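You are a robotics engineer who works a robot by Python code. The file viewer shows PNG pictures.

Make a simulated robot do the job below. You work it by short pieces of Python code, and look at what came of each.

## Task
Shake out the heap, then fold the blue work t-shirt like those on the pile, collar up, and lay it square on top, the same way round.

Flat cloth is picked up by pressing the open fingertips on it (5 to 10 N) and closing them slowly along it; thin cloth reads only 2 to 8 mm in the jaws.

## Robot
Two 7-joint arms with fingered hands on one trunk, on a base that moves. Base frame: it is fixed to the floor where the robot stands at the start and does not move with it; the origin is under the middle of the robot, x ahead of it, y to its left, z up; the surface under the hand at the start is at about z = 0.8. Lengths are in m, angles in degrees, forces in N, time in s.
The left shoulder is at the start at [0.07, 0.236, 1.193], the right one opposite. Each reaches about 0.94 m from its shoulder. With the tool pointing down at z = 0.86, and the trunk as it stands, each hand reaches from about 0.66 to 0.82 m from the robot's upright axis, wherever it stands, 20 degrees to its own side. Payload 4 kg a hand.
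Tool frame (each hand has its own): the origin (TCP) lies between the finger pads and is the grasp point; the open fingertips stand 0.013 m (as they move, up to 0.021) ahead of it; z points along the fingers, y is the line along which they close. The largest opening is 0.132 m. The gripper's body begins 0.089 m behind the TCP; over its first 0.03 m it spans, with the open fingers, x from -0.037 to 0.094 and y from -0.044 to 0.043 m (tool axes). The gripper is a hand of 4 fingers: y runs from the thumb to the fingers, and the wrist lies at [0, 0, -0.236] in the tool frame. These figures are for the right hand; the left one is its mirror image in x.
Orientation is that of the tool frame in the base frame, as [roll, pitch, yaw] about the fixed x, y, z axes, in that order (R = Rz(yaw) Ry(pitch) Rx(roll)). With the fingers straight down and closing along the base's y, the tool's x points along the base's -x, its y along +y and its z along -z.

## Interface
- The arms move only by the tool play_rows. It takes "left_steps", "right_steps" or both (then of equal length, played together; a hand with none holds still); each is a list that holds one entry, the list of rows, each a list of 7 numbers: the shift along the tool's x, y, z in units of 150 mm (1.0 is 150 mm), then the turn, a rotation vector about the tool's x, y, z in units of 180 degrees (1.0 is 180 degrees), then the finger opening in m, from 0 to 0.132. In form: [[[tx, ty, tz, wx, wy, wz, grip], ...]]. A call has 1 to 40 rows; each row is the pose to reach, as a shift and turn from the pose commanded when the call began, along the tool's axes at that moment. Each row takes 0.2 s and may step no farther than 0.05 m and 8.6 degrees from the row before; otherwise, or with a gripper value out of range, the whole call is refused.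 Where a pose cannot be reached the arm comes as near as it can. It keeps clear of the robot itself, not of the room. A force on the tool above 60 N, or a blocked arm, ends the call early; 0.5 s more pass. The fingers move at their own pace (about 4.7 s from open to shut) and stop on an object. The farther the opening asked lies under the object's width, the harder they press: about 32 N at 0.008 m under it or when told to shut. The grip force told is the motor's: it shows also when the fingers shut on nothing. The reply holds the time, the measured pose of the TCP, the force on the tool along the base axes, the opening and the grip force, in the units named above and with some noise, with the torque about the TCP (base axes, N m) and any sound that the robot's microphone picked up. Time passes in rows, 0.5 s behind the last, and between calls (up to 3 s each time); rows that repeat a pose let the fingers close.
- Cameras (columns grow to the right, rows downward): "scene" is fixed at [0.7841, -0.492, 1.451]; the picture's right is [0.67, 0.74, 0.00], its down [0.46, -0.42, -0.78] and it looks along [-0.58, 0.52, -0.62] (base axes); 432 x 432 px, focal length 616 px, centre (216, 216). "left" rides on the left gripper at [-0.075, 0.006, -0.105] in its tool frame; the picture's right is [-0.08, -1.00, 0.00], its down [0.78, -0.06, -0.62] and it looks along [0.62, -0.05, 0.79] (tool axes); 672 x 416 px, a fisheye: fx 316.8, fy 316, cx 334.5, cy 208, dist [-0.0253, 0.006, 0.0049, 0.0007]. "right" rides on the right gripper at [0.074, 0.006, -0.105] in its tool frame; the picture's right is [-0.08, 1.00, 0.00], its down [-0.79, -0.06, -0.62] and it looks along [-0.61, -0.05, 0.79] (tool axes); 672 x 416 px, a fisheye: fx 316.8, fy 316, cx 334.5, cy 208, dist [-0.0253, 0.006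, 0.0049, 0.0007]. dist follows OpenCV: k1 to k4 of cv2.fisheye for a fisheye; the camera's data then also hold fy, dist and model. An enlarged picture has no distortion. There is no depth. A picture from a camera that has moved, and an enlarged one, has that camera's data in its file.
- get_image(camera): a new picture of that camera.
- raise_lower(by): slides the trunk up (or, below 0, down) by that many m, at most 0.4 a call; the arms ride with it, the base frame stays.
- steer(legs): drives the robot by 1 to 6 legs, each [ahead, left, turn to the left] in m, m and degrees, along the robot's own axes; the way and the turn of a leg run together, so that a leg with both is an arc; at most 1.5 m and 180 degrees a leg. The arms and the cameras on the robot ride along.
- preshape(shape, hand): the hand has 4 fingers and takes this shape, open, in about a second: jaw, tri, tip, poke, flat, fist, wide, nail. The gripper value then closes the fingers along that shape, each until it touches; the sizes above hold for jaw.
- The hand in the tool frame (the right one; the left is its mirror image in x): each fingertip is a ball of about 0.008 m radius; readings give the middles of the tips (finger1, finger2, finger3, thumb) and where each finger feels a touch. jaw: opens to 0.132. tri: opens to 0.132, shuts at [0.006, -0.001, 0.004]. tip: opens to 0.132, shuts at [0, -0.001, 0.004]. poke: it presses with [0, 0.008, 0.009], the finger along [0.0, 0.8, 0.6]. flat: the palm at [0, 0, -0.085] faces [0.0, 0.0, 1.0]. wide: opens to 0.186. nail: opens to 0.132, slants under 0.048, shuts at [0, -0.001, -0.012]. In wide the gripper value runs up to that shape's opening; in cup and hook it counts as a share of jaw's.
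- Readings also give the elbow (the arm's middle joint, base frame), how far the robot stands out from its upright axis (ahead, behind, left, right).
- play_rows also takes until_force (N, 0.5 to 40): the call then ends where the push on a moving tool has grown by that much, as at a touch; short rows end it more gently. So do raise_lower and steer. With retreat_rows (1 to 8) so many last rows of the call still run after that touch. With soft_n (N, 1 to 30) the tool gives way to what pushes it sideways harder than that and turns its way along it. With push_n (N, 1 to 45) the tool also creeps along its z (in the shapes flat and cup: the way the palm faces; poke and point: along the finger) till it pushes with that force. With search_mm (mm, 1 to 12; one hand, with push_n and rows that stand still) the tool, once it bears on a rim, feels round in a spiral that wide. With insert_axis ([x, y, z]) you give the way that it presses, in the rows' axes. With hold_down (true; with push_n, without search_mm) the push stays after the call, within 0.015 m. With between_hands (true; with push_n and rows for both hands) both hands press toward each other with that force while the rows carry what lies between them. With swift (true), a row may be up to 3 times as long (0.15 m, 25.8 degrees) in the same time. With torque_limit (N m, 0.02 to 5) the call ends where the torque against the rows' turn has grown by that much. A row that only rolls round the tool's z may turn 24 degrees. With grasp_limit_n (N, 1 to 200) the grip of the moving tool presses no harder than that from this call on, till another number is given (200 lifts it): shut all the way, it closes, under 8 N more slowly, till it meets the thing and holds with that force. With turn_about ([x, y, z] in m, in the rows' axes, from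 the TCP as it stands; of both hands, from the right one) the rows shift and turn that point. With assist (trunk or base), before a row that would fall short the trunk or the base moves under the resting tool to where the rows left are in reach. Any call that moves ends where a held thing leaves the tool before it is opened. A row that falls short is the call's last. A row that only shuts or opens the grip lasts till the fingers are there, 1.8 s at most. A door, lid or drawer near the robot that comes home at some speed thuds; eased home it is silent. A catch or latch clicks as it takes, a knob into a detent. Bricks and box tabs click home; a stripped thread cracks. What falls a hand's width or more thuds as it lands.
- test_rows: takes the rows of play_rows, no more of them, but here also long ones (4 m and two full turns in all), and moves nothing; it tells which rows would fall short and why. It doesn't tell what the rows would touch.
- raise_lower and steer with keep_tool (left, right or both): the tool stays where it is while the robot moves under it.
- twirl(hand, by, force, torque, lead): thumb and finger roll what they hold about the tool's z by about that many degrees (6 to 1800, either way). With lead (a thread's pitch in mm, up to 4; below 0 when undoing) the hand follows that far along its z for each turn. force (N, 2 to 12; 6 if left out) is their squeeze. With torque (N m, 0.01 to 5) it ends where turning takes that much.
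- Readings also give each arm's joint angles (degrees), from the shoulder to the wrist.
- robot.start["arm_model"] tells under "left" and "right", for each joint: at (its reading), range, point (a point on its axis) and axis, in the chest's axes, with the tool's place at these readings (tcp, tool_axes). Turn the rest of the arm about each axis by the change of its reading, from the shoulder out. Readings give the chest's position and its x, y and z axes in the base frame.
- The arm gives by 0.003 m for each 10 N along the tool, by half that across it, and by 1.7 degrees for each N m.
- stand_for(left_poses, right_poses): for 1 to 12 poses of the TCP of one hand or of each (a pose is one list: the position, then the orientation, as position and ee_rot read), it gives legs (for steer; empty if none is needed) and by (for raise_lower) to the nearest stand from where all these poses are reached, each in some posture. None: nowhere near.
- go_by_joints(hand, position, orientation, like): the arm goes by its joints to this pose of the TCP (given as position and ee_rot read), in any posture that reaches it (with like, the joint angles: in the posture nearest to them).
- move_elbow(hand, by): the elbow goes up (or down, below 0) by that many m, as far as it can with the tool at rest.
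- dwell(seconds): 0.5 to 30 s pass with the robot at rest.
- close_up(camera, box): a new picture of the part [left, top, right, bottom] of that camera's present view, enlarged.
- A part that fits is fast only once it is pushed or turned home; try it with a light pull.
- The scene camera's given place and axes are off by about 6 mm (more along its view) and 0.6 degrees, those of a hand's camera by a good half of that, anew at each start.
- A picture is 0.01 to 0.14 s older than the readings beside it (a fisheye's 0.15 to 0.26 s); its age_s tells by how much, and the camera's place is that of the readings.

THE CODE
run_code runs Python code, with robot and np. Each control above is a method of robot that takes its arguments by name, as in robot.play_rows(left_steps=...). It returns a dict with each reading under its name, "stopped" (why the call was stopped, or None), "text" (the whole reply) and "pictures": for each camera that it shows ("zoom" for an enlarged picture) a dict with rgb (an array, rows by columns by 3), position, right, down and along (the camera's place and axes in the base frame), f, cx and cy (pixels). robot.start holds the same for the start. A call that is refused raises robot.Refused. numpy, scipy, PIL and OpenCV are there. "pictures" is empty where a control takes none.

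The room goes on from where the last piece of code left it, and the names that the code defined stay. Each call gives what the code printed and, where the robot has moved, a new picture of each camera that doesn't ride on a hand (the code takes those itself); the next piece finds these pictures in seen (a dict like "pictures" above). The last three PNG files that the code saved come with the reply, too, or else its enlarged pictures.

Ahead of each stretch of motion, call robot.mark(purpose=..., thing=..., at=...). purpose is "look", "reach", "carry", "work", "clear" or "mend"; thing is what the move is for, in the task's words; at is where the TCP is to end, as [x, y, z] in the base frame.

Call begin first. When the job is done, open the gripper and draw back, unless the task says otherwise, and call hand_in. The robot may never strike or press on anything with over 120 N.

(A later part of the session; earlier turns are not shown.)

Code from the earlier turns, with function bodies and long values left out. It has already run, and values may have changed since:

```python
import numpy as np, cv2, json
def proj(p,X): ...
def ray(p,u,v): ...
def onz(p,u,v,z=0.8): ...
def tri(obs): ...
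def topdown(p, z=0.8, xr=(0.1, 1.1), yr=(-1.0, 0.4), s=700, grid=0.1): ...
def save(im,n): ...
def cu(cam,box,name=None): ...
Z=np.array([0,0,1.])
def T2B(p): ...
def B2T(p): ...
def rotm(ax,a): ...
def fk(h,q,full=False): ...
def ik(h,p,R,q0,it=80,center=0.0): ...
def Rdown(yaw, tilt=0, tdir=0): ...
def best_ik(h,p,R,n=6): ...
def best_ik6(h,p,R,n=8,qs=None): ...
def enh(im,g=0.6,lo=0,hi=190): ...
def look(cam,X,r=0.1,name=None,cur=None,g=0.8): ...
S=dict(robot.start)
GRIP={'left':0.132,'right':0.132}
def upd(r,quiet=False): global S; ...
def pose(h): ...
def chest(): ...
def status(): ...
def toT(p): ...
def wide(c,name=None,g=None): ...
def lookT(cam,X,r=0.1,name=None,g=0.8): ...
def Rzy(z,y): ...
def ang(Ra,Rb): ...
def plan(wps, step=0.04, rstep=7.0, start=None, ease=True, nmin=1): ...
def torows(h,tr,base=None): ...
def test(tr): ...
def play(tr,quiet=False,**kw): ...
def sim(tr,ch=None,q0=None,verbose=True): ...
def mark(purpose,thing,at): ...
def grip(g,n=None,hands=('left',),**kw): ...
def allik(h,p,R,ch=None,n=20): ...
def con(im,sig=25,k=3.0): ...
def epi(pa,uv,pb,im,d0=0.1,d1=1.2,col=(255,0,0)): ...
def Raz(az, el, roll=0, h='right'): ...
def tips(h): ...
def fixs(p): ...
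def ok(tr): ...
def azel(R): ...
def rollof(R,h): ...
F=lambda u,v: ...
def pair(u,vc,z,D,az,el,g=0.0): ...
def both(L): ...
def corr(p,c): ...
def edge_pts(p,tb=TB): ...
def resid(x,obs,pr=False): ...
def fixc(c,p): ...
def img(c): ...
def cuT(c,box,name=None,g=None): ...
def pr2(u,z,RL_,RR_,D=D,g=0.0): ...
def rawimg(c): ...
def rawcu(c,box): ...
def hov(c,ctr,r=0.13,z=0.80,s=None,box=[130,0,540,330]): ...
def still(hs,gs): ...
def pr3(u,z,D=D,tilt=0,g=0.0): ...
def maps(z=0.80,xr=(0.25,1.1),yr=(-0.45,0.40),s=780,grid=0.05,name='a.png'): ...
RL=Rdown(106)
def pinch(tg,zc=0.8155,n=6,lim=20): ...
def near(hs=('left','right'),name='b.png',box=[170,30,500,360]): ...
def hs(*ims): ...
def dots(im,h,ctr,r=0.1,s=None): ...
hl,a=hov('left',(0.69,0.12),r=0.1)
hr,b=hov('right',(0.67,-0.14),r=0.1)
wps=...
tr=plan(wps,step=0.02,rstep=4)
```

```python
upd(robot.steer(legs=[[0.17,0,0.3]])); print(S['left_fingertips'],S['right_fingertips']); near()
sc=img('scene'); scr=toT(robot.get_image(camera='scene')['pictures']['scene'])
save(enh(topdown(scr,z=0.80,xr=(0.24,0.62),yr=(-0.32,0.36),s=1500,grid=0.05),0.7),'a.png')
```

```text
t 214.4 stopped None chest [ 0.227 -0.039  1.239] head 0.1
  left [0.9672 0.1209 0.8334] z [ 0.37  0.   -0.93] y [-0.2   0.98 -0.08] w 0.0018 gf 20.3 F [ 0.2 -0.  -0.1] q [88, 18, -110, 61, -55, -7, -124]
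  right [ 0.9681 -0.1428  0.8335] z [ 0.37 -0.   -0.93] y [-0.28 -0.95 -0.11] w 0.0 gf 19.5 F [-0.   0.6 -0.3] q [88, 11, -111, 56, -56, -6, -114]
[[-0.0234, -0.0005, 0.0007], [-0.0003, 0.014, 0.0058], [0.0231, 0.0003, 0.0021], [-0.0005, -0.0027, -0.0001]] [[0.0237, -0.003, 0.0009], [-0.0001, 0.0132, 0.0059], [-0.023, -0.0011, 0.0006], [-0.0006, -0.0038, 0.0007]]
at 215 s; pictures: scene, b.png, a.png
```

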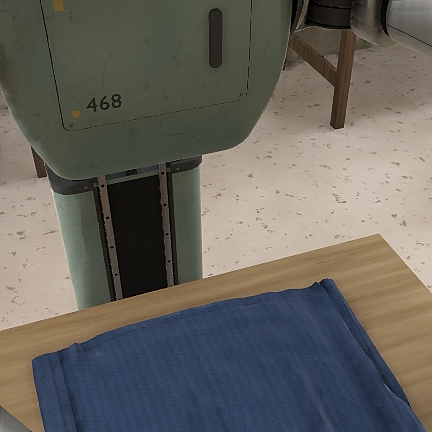

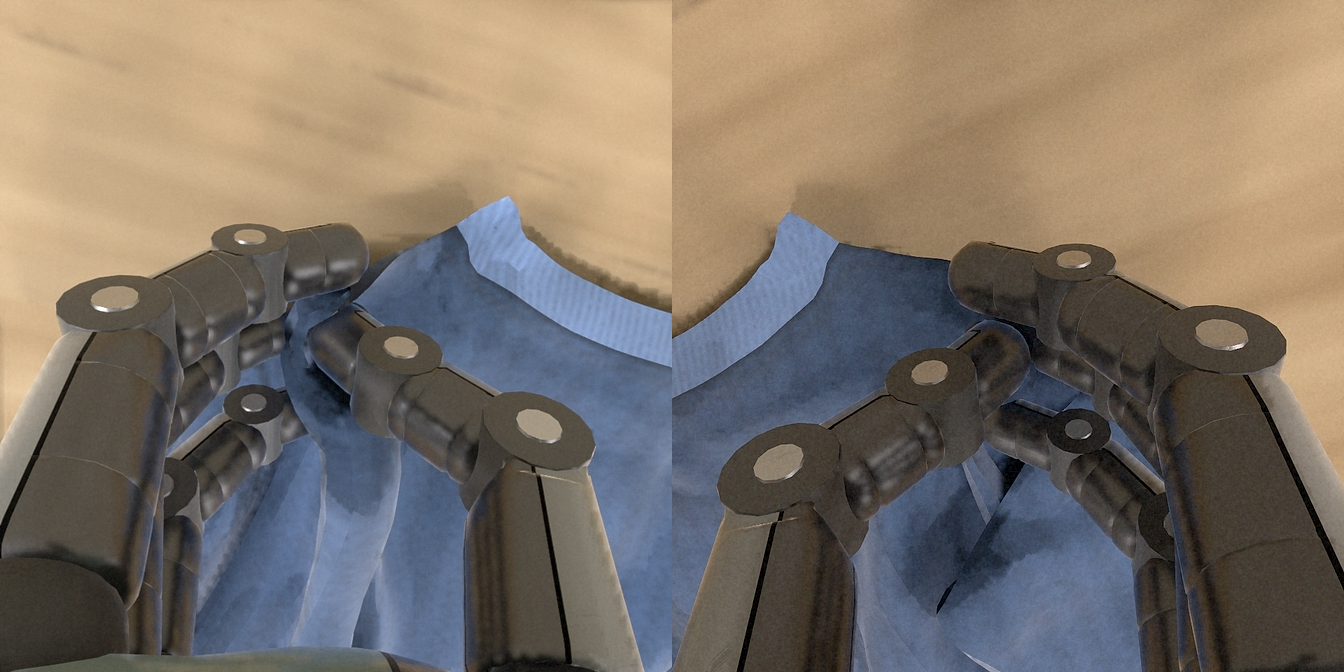

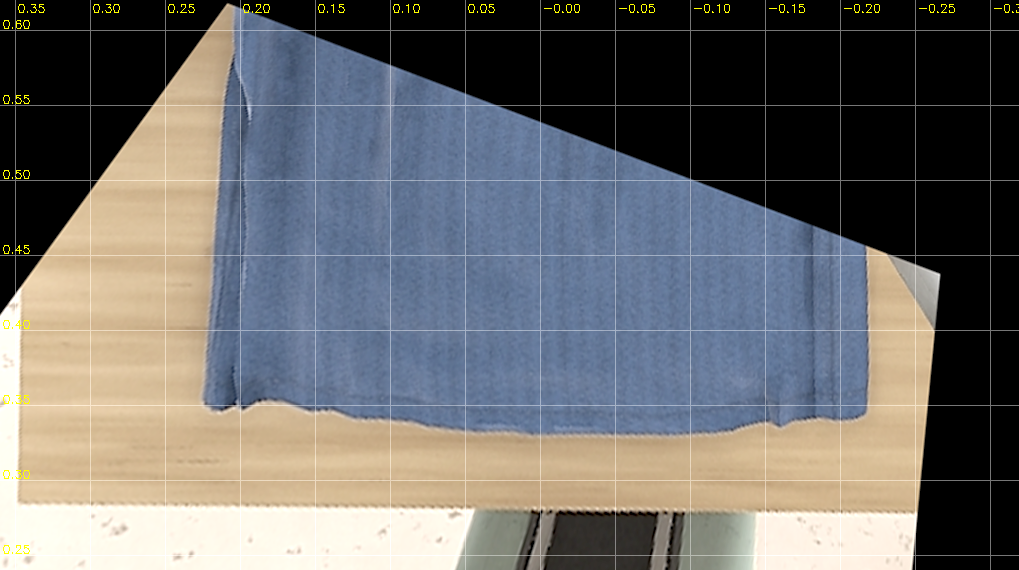

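```python
pl,Rl=pose('left'); pr,Rr=pose('right')
ds=[((0,0.002,-0.005),0.0),((0,0.004,-0.008),0.045),((0,0.005,-0.008),0.045),((0,0.006,-0.008),0.045),((0,0.007,-0.007),0.045),((0,0.008,-0.004),0.045),((0,0.009,0.005),0.045),((-0.002,0.010,0.022),0.045)]
rel={'left':[(pl+np.array(d),Rl,g_) for d,g_ in ds],'right':[(pr+np.array(d)*[1,-1,1],Rr,g_) for d,g_ in ds]}
GRIP.update(left=0.045,right=0.045); st={h:rel[h][-1] for h in rel}
go=plan({'left':[([0.94,0.16,0.91],Rdown(98,22,0),0.045),([0.86,0.235,0.98],Rdown(90,18,0),0.045)],
         'right':[([0.94,-0.16,0.91],Rdown(260,22,0),0.045),([0.86,-0.19,0.98],Rdown(270,18,0),0.045)]},start=st)
tr={h:rel[h]+go[h] for h in rel}; sim(tr)
if ok(tr):
    mark('reach','sleeves of the t-shirt',[0.84,0.24,0.815]); play(tr)
    W=maps(xr=(0.5,1.12),yr=(-0.35,0.36),s=950)
    near(box=[150,0,520,370])
```

```text
left 14 rows err 0.0 margin 14.8 (13, 5) jump 8 q [110, 44, -112, 95, -69, -1, -129]
right 14 rows err 0.0 margin 16.0 (13, 5) jump 8 q [110, 28, -113, 94, -68, 0, -114]
t 217.9 stopped None chest [ 0.226 -0.039  1.239] head 0.1
  left [0.8584 0.2354 0.9807] z [ 0.31 -0.   -0.95] y [ 0.  1. -0.] w 0.0447 gf 0.0 F [0.4 0.1 0.3] q [107, 46, -107, 96, -72, -3, -130]
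  right [ 0.8591 -0.1901  0.9812] z [ 0.31  0.   -0.95] y [ 0. -1. -0.] w 0.0447 gf 0.1 F [-0.3  0.5 -0.7] q [106, 30, -106, 94, -73, -3, -116]
at 218 s; pictures: scene, a.png, b.png
```

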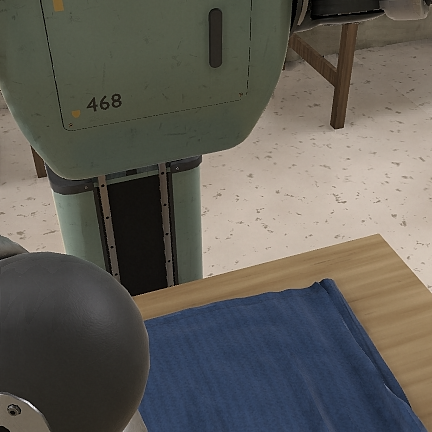

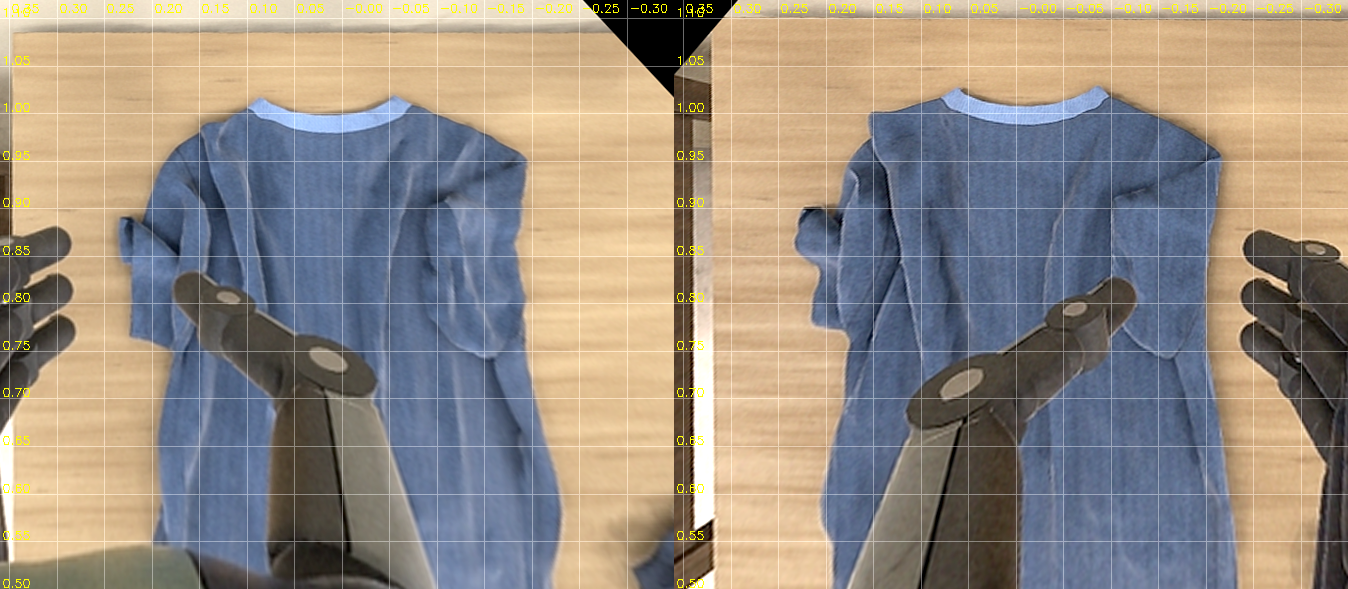

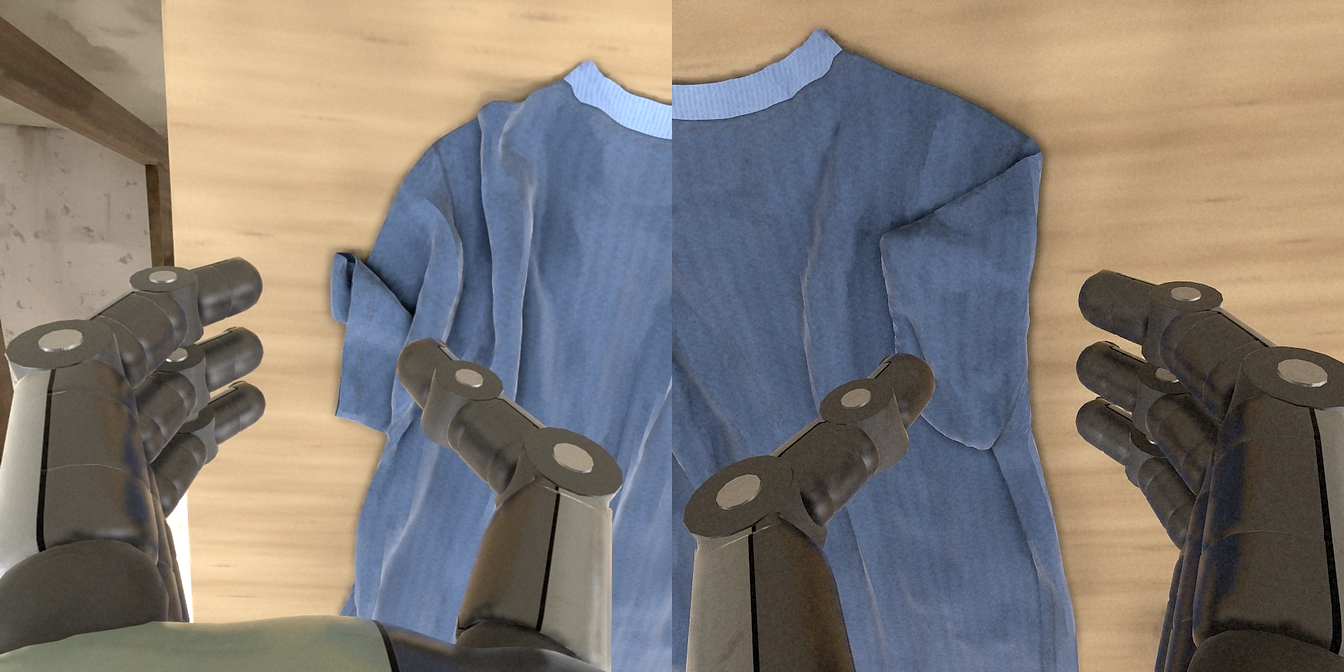

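```python
zr0=cuT('right',[220,100,420,300]); zl0=cuT('left',[230,90,430,290]); zl1=cuT('left',[480,60,672,300])
tr=plan({'left':[([0.845,0.214,0.86],Rdown(90),0.048)],'right':[([0.86,-0.118,0.86],Rdown(270),0.036)]},step=0.03); sim(tr)
if ok(tr):
    play(tr)
    hl,a=hov('left',(0.85,0.2),r=0.1); hr,b=hov('right',(0.85,-0.13),r=0.1,z=0.805)
    save(hs(dots(a,'left',(0.85,0.2)),dots(b,'right',(0.85,-0.13))),'a.png')
    zr1=cuT('right',[220,30,480,290]); save(hs(enh(zr0['rgb'],0.7),enh(zr1['rgb'],0.7)),'b.png')
    zl2=cuT('left',[480,0,672,300]); save(hs(enh(zl1['rgb'],0.7),enh(zl2['rgb'],0.7)),'c.png')
```

```text
left 6 rows err 0.0001 margin 15.1 (0, 5) jump 5 q [98, 30, -119, 74, -68, 14, -135]
right 6 rows err 0.0001 margin 16.2 (0, 5) jump 8 q [96, 6, -119, 61, -67, 19, -123]
t 219.5 stopped None chest [ 0.227 -0.039  1.238] head 0.1
  left [0.8455 0.2138 0.8592] z [ 0.  0. -1.] y [-0.  1.  0.] w 0.0478 gf 0.0 F [-0.  -0.2 -0.2] q [95, 31, -112, 73, -72, 9, -138]
  right [ 0.8595 -0.1172  0.8586] z [-0.01 -0.   -1.  ] y [ 0. -1.  0.] w 0.0356 gf 0.1 F [-0.   0.1 -0.3] q [95, 7, -116, 60, -70, 17, -125]
at 219 s; pictures: scene, a.png, b.png, c.png
```

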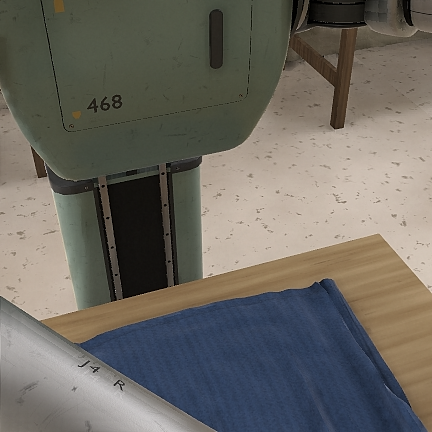

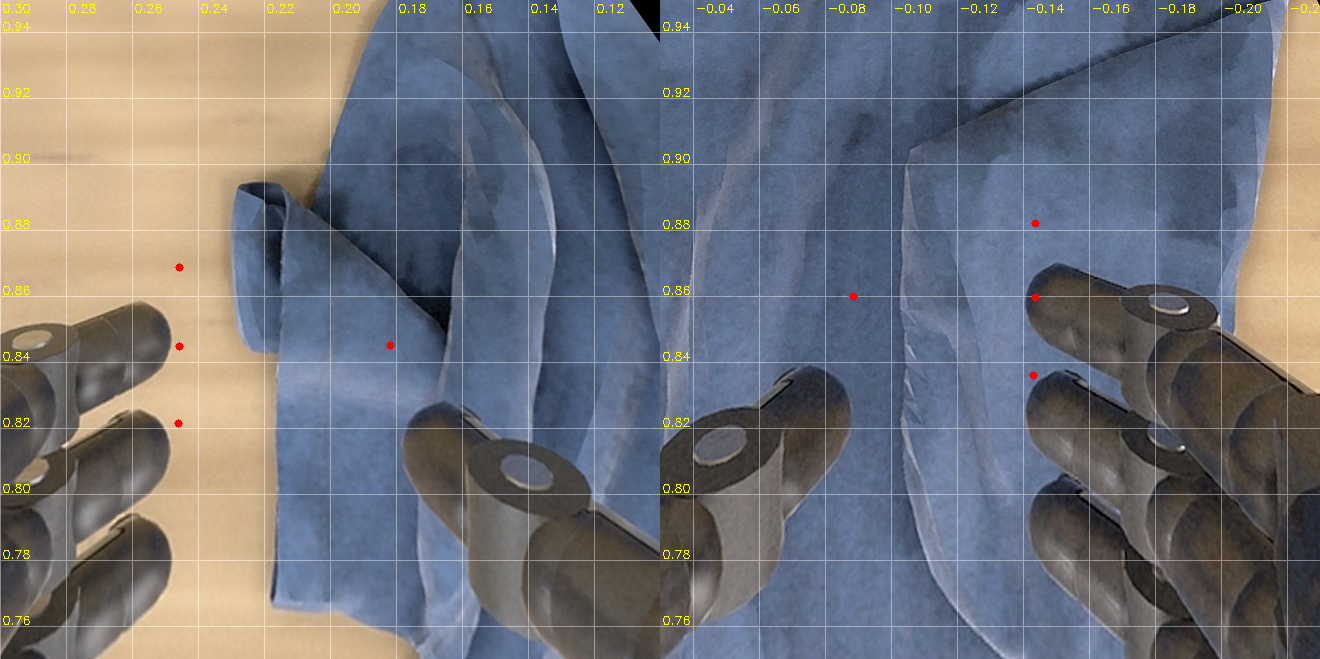

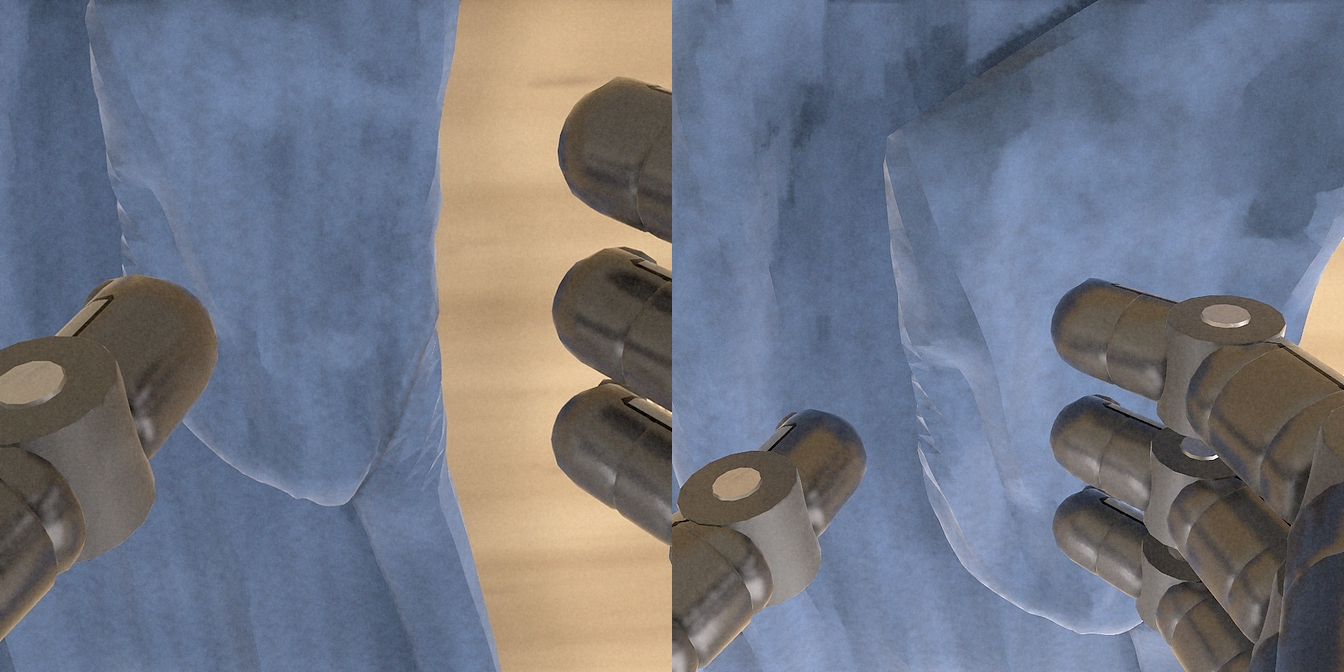

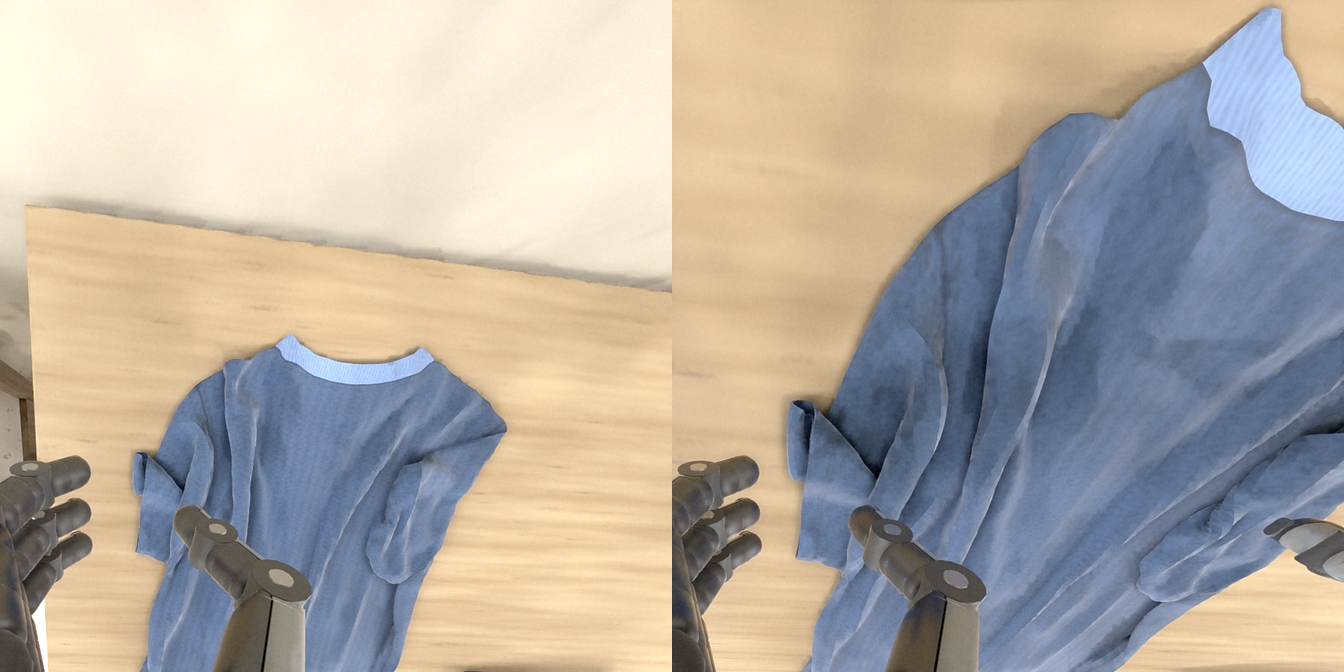

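```python
gl=np.array([0.860,0.213,0.8125]); gr=np.array([0.855,-0.116,0.8175])
tr=plan({'left':[(gl+[0,0,0.018],Rdown(90),0.042),(gl,Rdown(90),0.042)],'right':[(gr+[0,0,0.018],Rdown(270),0.036),(gr,Rdown(270),0.036)]},step=0.014)
play(tr,until_force=9); near(name='a.png',box=[200,60,470,330])
```

```text
t 222.0 stopped None chest [ 0.226 -0.039  1.238] head 0.1
  left [0.8607 0.2123 0.8162] z [ 0.   -0.01 -1.  ] y [ 0.    1.   -0.01] w 0.0421 gf 0.1 F [-0.9 -0.   8.2] q [90, 27, -114, 64, -68, 10, -141]
  right [ 0.8563 -0.1165  0.8196] z [ 0.01 -0.   -1.  ] y [-0. -1.  0.] w 0.0356 gf 0.0 F [0.1 0.1 4.2] q [91, 7, -117, 59, -67, 14, -124]
at 222 s; pictures: scene, a.png
```

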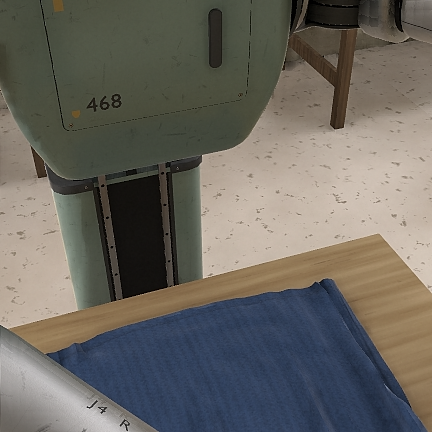

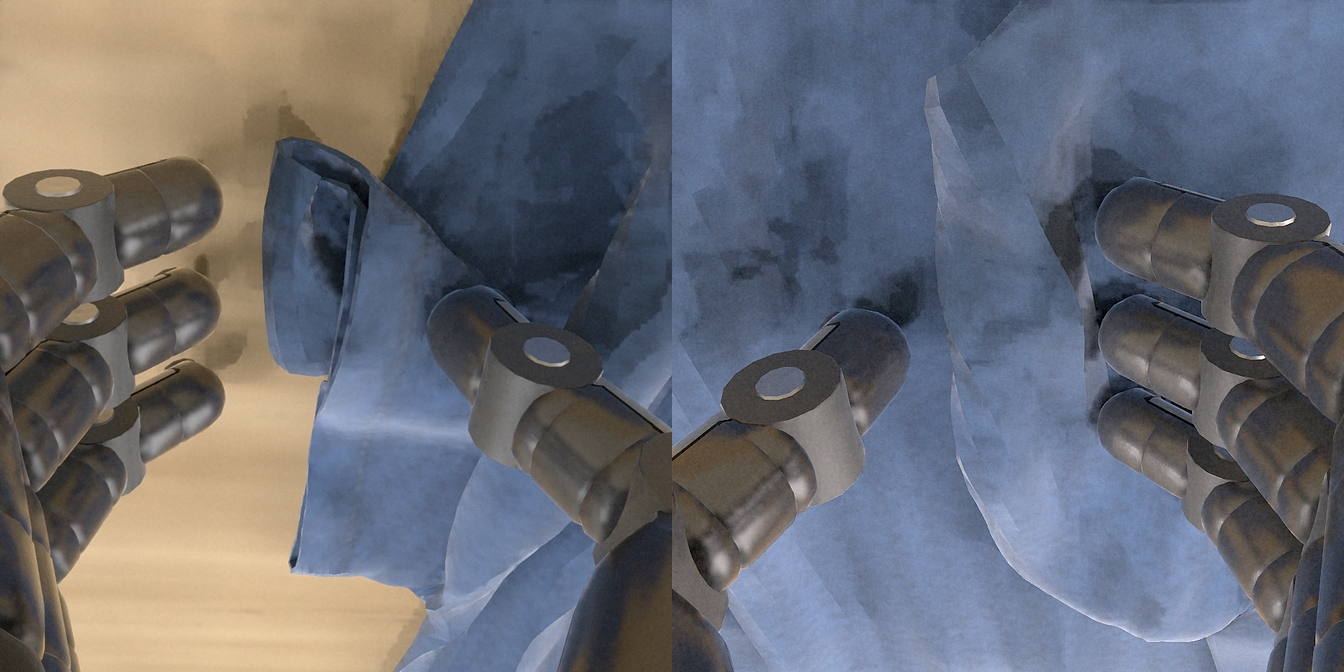

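```python
pl,Rl=pose('left'); pr,Rr=pose('right')
gs=[0.036,0.031,0.026,0.021,0.016,0.011,0.006,0.0,0.0]
play({'left':[(pl,Rl,g_) for g_ in gs],'right':[(pr+Z*0.003,Rr,min(g_,0.036)) for g_ in gs]},grasp_limit_n=15)
print(S['left_fingertips'],S['right_fingertips'])
if S['left_width']>0.002 and S['right_width']>0.002:
    tr=plan({'left':[([0.858,0.228,0.835],Rdown(90,5,-90),0)],'right':[([0.856,-0.135,0.868],Rdown(270,8,90),0)]},step=0.018)
    mark('work','sleeves of the t-shirt',[0.85,0.29,0.83]); play(tr)
near(name='a.png'); W=maps(xr=(0.6,1.08),yr=(-0.35,0.36),s=950,name='b.png')
```

```text
t 225.7 stopped None chest [ 0.226 -0.039  1.238] head 0.1
  left [0.8606 0.2123 0.8152] z [-0.  0. -1.] y [-0.  1.  0.] w 0.0068 gf 14.6 F [-0.  -1.1  5.9] q [90, 27, -114, 64, -68, 10, -141]
  right [ 0.8557 -0.1168  0.8214] z [ 0.01  0.   -1.  ] y [-0. -1. -0.] w 0.0065 gf 14.9 F [-0.2  0.   0.5] q [91, 7, -116, 60, -67, 14, -124]
[[-0.0235, 0.0034, 0.0033], [-0.0004, 0.0132, 0.0051], [0.0232, 0.0056, 0.003], [-0.0001, -0.0072, 0.0004]] [[0.0228, 0.0058, 0.0032], [-0.0003, 0.0129, 0.0058], [-0.0233, 0.005, 0.0031], [-0.0006, -0.0053, -0.0001]]
t 227.6 stopped None chest [ 0.227 -0.039  1.238] head 0.1
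  left [0.8578 0.229  0.8325] z [-0.   -0.09 -1.  ] y [ 0.    1.   -0.09] w 0.0039 gf 15.0 F [ 0.4 -0.1  0. ] q [91, 32, -112, 66, -68, 14, -144]
  right [ 0.8553 -0.1349  0.8676] z [-0.01  0.14 -0.99] y [-0.   -0.99 -0.14] w 0.0042 gf 14.4 F [ 0.3 -0.2 -0.1] q [95, 17, -112, 68, -66, 17, -126]
at 228 s; pictures: scene, a.png, b.png
```

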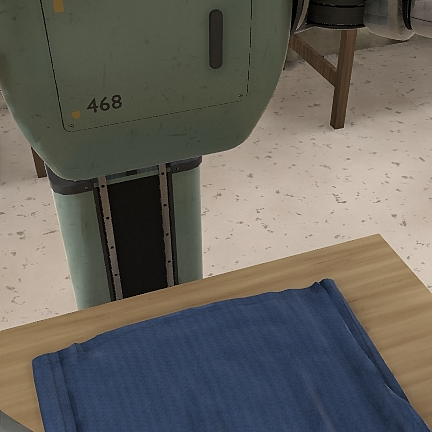

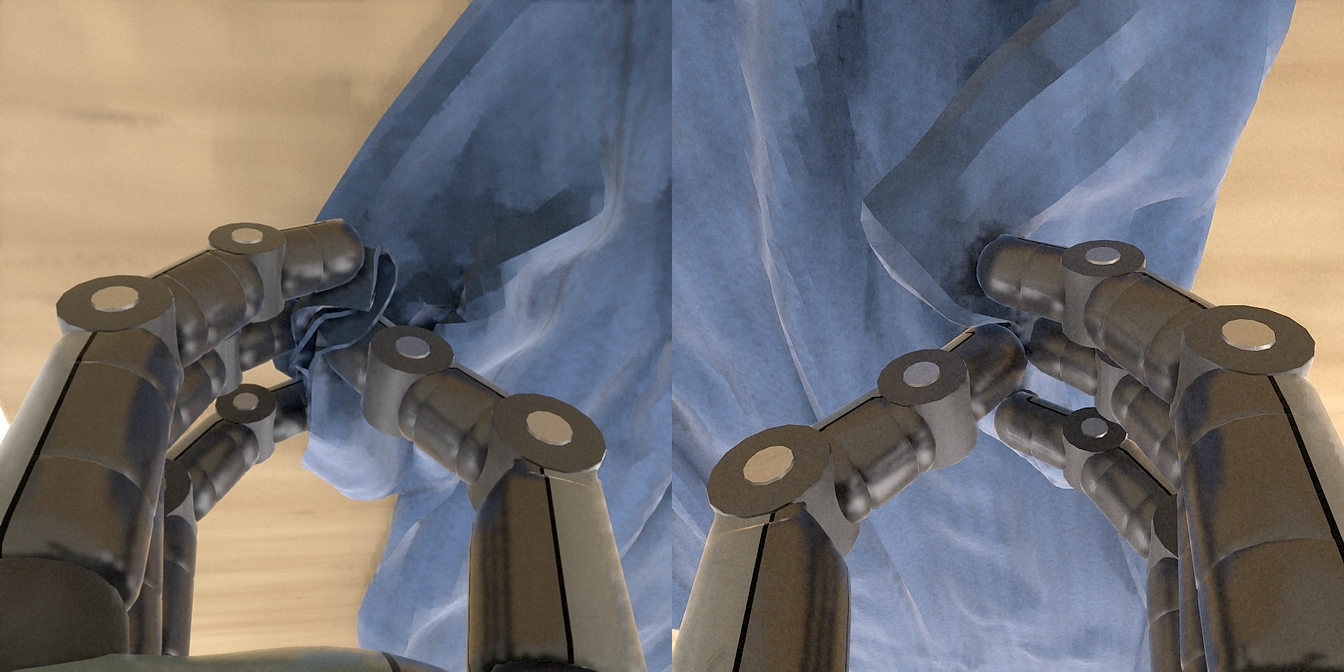

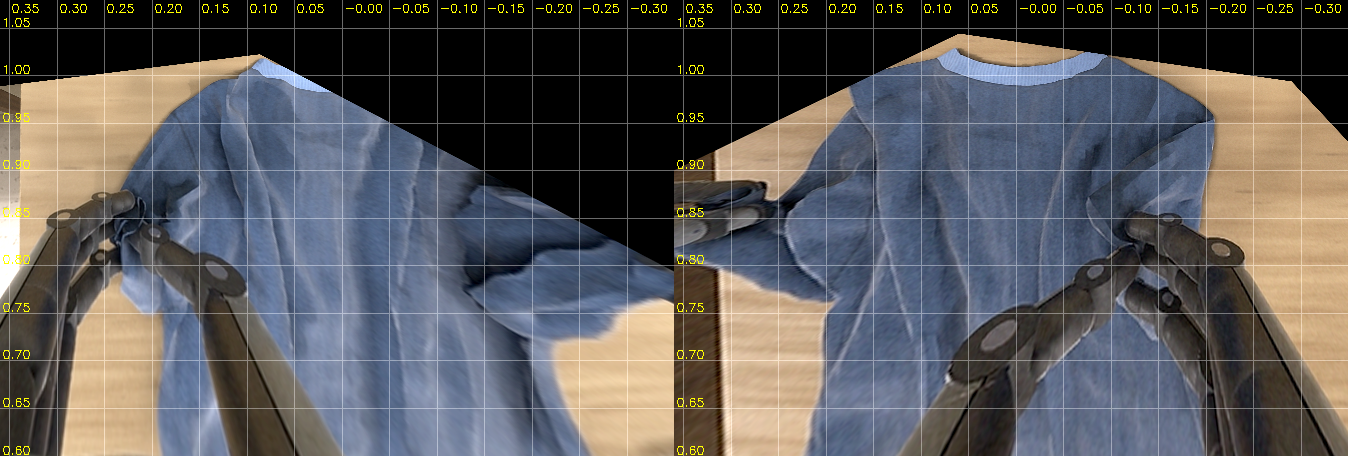

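```python
tr=plan({'left':[([0.859,0.25,0.835],Rdown(90,10,-90),0),([0.862,0.275,0.833],Rdown(90,14,-90),0)],'right':[([0.856,-0.195,0.882],Rdown(270,12,90),0),([0.858,-0.275,0.835],Rdown(270,14,90),0)]},step=0.022)
if ok(tr):
    play(tr)
    pl,Rl=pose('left'); pr,Rr=pose('right')
    tr={'left':[(pl+np.array([0.0006,0.004,-0.0003])*k,Rl,0) for k in range(1,11)],'right':[(pr+np.array([0.0006,-0.004,-0.0003])*k,Rr,0) for k in range(1,11)]}
    play(tr,until_force=1.2); print(S['left_fingertips'],S['right_fingertips'])
W=maps(xr=(0.55,1.08),yr=(-0.38,0.38),s=880,name='b.png'); save(hs(*[enh(W[c]['rgb'],0.8) for c in W]),'a.png')
```

```text
t 230.6 stopped None chest [ 0.227 -0.039  1.238] head 0.1
  left [0.8619 0.2751 0.8331] z [-0.   -0.24 -0.97] y [-0.    0.97 -0.24] w 0.0039 gf 15.3 F [ 0.3 -0.2 -0.1] q [90, 38, -112, 60, -64, 23, -154]
  right [ 0.8584 -0.2747  0.8354] z [ 0.    0.24 -0.97] y [ 0.   -0.97 -0.24] w 0.0039 gf 14.6 F [ 0.2  0.4 -0.3] q [92, 34, -115, 69, -60, 21, -141]
t 233.3 stopped None chest [ 0.227 -0.039  1.238] head 0.1
  left [0.868  0.3149 0.83  ] z [-0.   -0.24 -0.97] y [-0.01  0.97 -0.24] w 0.0039 gf 15.0 F [ 0.3 -0.7 -0.1] q [90, 37, -115, 53, -64, 28, -160]
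  right [ 0.8649 -0.3146  0.8322] z [ 0.    0.24 -0.97] y [ 0.   -0.97 -0.24] w 0.0039 gf 15.2 F [-0.1  0.8 -0.4] q [92, 35, -117, 64, -60, 24, -146]
[[-0.0226, 0.0008, 0.0017], [-0.0004, 0.013, 0.006], [0.0226, 0.0023, 0.0025], [-0.0001, -0.0061, 0.0008]] [[0.0222, 0.0034, 0.0037], [-0.0001, 0.0126, 0.0053], [-0.0229, 0.0022, 0.002], [-0.0001, -0.0035, 0.0003]]
at 233 s; pictures: scene, b.png, a.png
```

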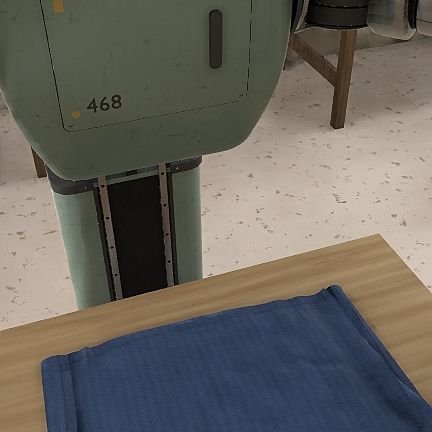

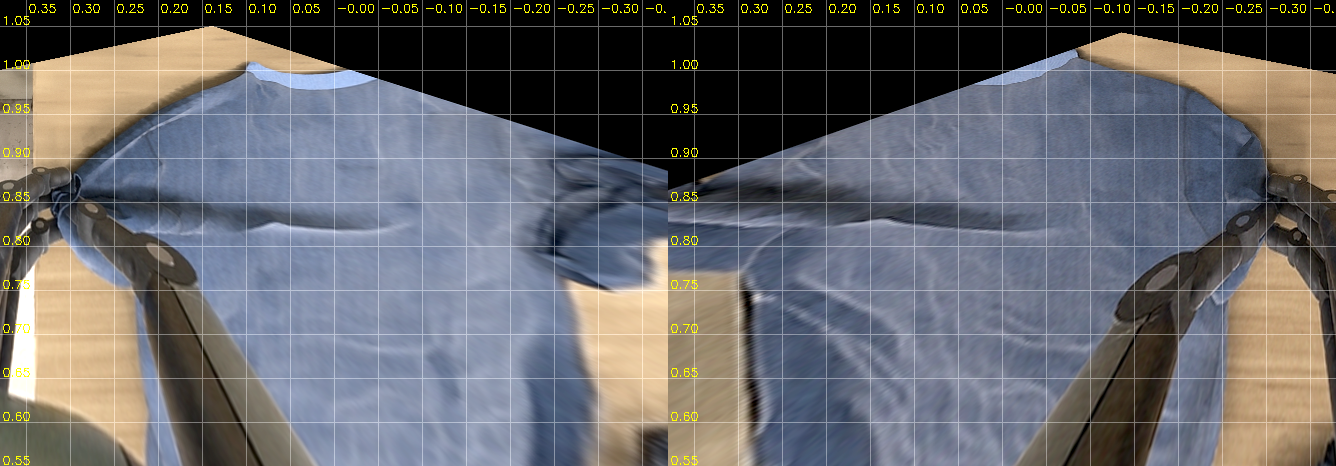

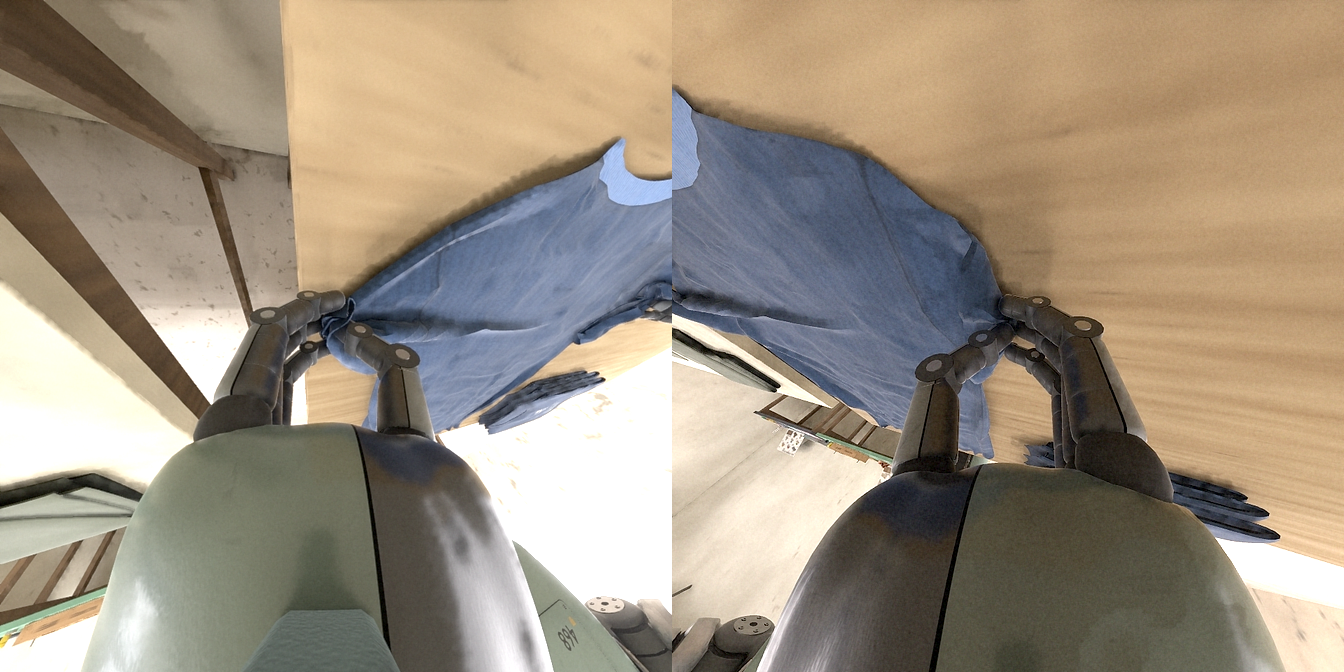

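```python
def Rt(yaw,fwd,lat):
    # fingers lean forward (+u) by fwd and to the left (+v) by lat
    t=np.hypot(fwd,lat); return Rdown(yaw,t,np.degrees(np.arctan2(lat,fwd)))
u0=0.868
tr=plan({'left':[([u0,0.255,0.882],Rt(90,4,-8),0),([u0,0.169,0.912],Rt(90,8,2),0),([u0,0.088,0.884],Rt(90,12,10),0),([u0,0.030,0.836],Rt(90,14,16),0)]},step=0.024); sim(tr)
if ok(tr):
    mark('work','left sleeve of the t-shirt',[u0,0.03,0.836]); play(tr)
    W=maps(xr=(0.45,1.08),yr=(-0.38,0.38),s=880,name='b.png'); save(hs(*[enh(W[c]['rgb'],0.8) for c in W]),'a.png')
```

```text
left 15 rows err 0.0001 margin 9.9 (14, 5) jump 9 q [93, -2, -119, 62, -74, -4, -114]
t 237.4 stopped None chest [ 0.227 -0.04   1.239] head 0.1
  left [0.8671 0.0304 0.8356] z [ 0.24  0.27 -0.93] y [-0.03  0.96  0.28] w 0.0021 gf 15.0 F [ 0.4 -0.3  0.4] q [92, -2, -119, 63, -74, -5, -114]
  right [ 0.8649 -0.3152  0.8322] z [ 0.    0.24 -0.97] y [ 0.   -0.97 -0.24] w 0.0039 gf 15.3 F [-0.3  0.3 -0.3] q [92, 35, -117, 64, -60, 24, -146]
at 237 s; pictures: scene, b.png, a.png
```

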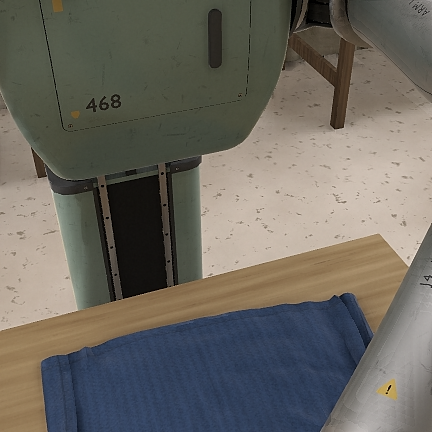

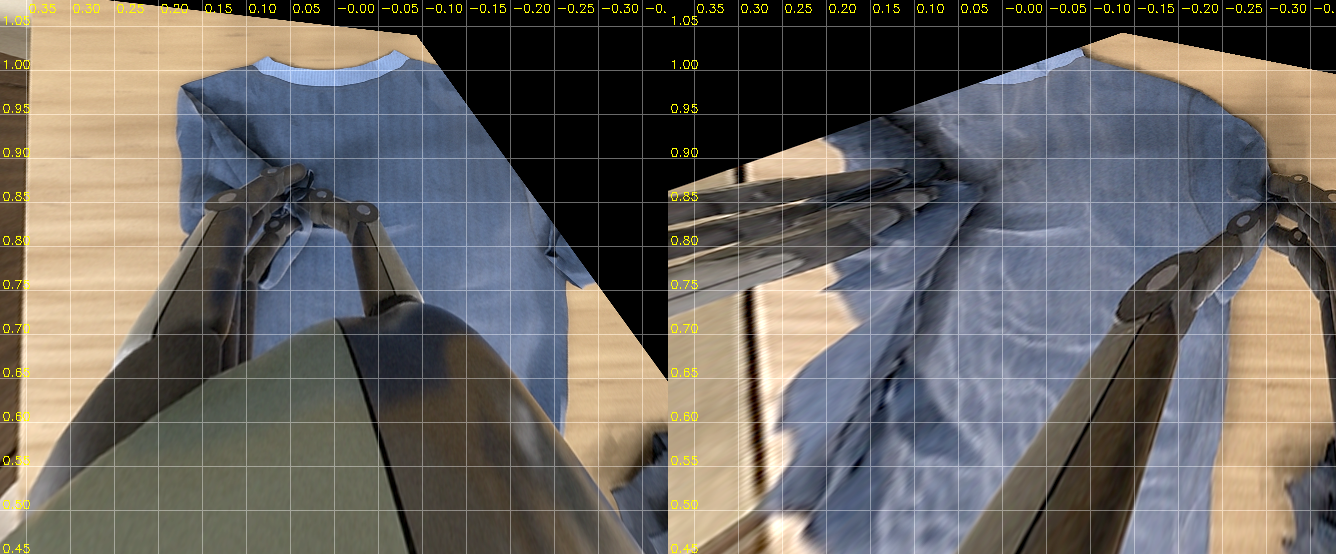

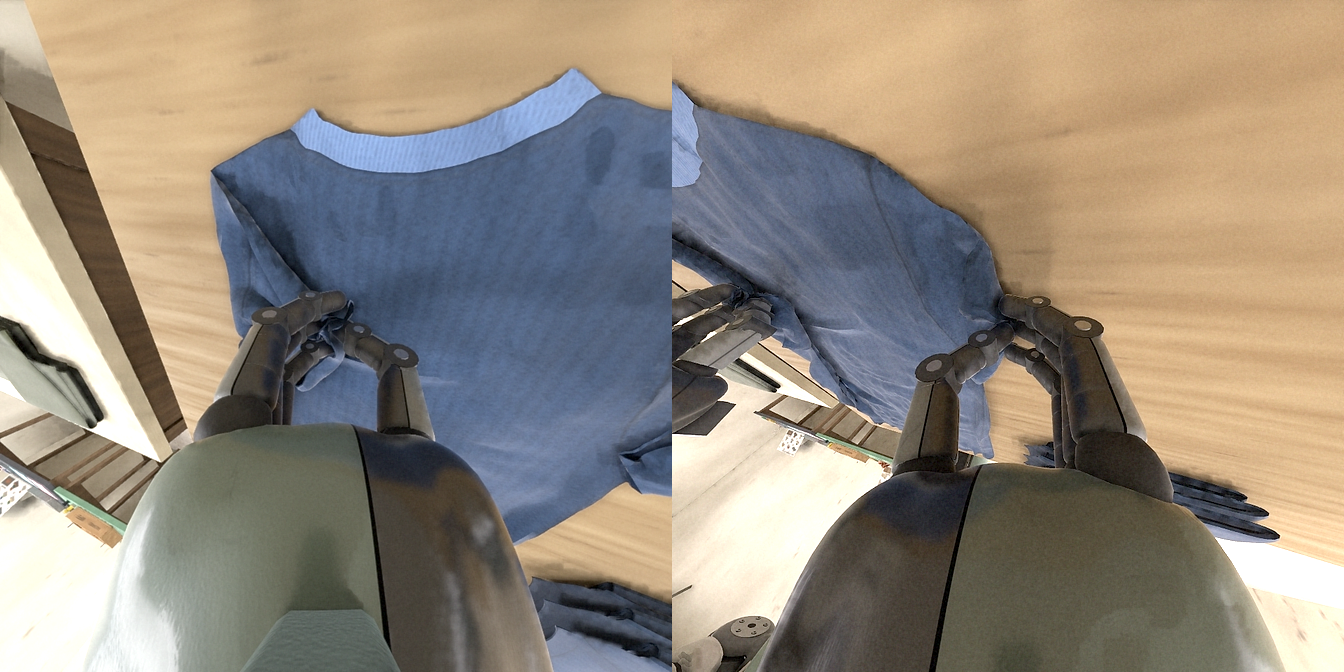

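```python
tr=plan({'left':[([u0+0.002,-0.018,0.836],Rt(90,17,16),0)]},step=0.014); sim(tr)
if ok(tr):
    play(tr)
    W=maps(z=0.805,xr=(0.45,1.08),yr=(-0.38,0.38),s=880,name='b.png'); save(hs(*[enh(W[c]['rgb'],0.8) for c in W]),'a.png')
```

```text
left 5 rows err 0.0001 margin 8.0 (4, 5) jump 2 q [90, -9, -116, 55, -76, -8, -114]
t 239.0 stopped None chest [ 0.227 -0.04   1.239] head 0.1
  left [ 0.8702 -0.0184  0.8364] z [ 0.29  0.27 -0.92] y [-0.05  0.96  0.27] w 0.0021 gf 15.1 F [ 0.2 -0.   0.2] q [91, -9, -119, 56, -74, -5, -112]
  right [ 0.8649 -0.3152  0.8322] z [ 0.    0.24 -0.97] y [ 0.   -0.97 -0.24] w 0.0039 gf 15.5 F [-0.1  0.4 -0.3] q [92, 35, -117, 64, -60, 24, -146]
at 239 s; pictures: scene, b.png, a.png
```

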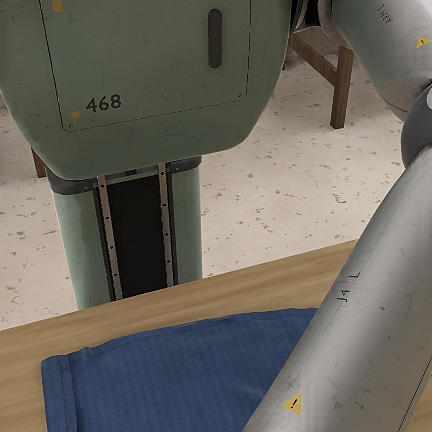

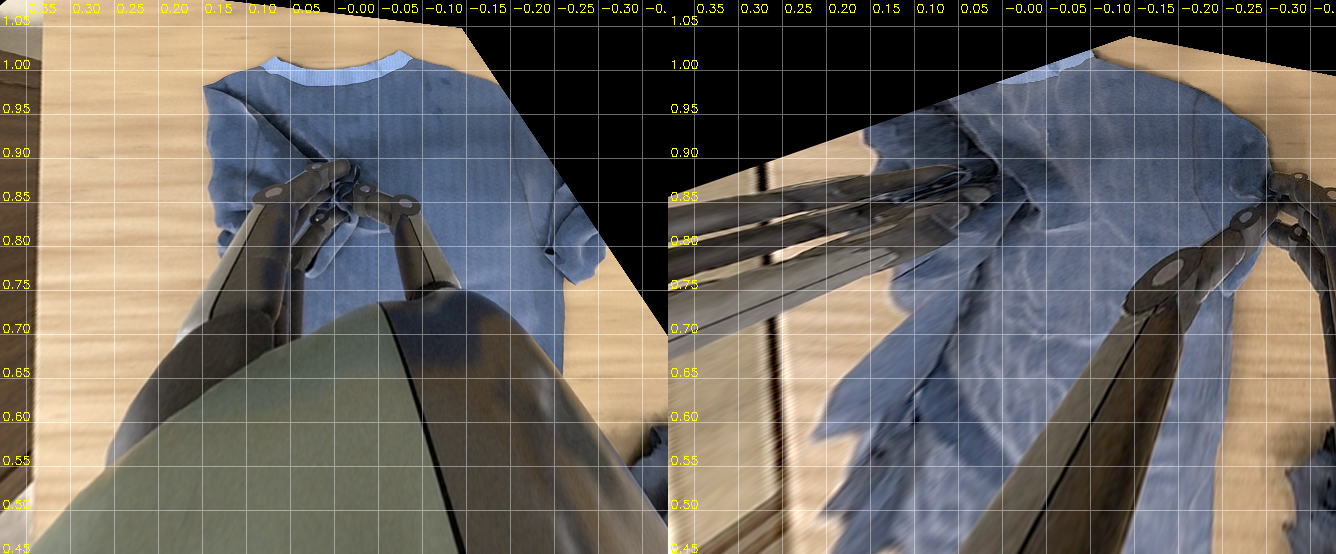

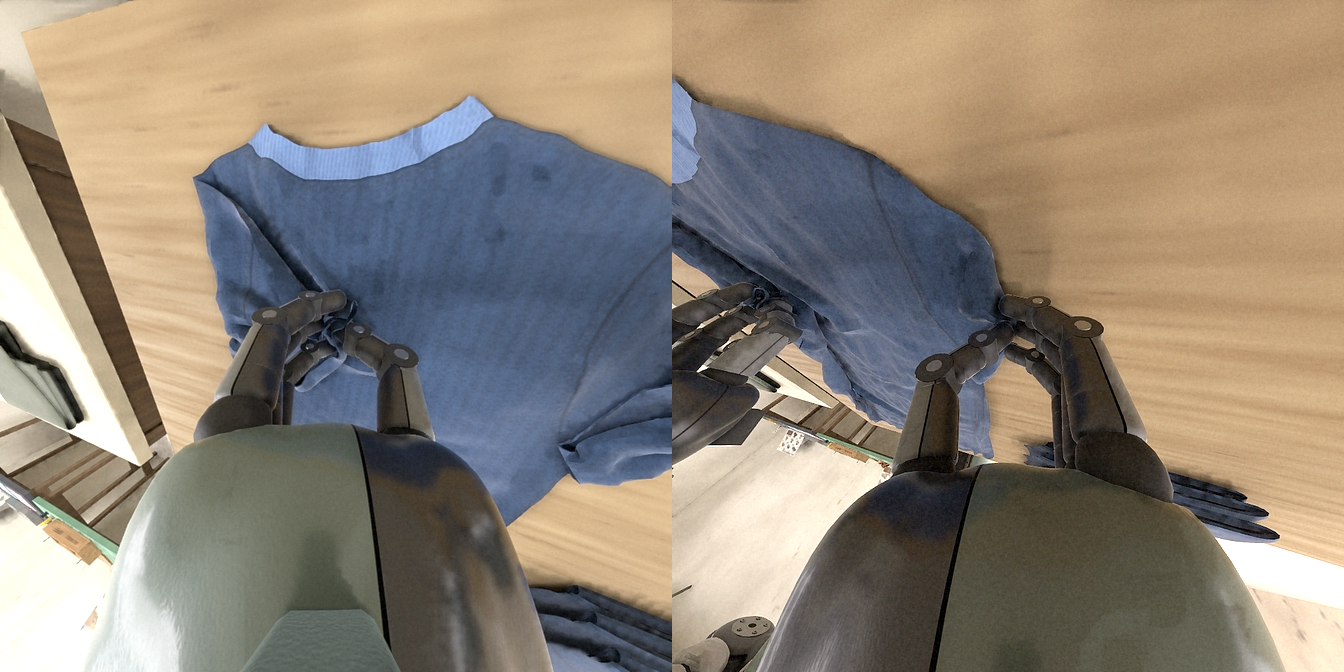

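```python
pl,Rl=pose('left')
ds=[((0,-0.001,-0.006),0.04),((0,-0.004,-0.007),0.04),((0,-0.007,-0.006),0.04),((0,-0.010,-0.004),0.04),((0,-0.012,0.0),0.04),((0,-0.012,0.010),0.04),((0,-0.008,0.028),0.04)]
rel={'left':[(pl+np.array(d),Rl,g_) for d,g_ in ds]}; GRIP['left']=0.04
go=plan({'left':[([0.86,0.03,0.92],Rt(90,18,8),0.04),([0.80,0.22,0.99],Rt(90,22,-8),0.04)]},start={'left':rel['left'][-1]})
tr={'left':rel['left']+go['left']}; sim(tr)
if ok(tr):
    mark('clear','left sleeve of the t-shirt',[0.80,0.22,0.99]); play(tr,True)
    u0=0.866
    tr=plan({'right':[([u0,-0.25,0.885],Rt(270,4,8),0),([u0,-0.155,0.92],Rt(270,8,-2),0),([u0,-0.065,0.888],Rt(270,13,-10),0),([u0,0.0,0.838],Rt(270,17,-15),0)]},step=0.024); sim(tr)
    if ok(tr):
        mark('work','right sleeve of the t-shirt',[u0,0.0,0.838]); play(tr)
    W=maps(z=0.805,xr=(0.3,1.08),yr=(-0.35,0.33),s=980,name='b.png'); save(hs(*[enh(W[c]['rgb'],0.8) for c in W]),'a.png')
```

```text
left 16 rows err 0.0001 margin 7.1 (5, 5) jump 12 q [107, 58, -104, 113, -67, -5, -125]
right 17 rows err 0.0001 margin 4.7 (16, 2) jump 8 q [86, -18, -113, 41, -78, -8, -118]
t 247.6 stopped None chest [ 0.226 -0.038  1.238] head 0.1
  left [0.8001 0.2224 0.989 ] z [ 0.38 -0.14 -0.92] y [ 0.03  0.99 -0.14] w 0.0398 gf 0.1 F [0.5 0.3 0.2] q [109, 58, -107, 114, -66, -5, -125]
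  right [8.658e-01 3.000e-04 8.384e-01] z [ 0.29 -0.26 -0.92] y [-0.04 -0.97  0.25] w 0.0 gf 14.7 F [-0.4  0.1 -0.2] q [92, -20, -126, 46, -72, 4, -110]
at 248 s; pictures: scene, b.png, a.png
```

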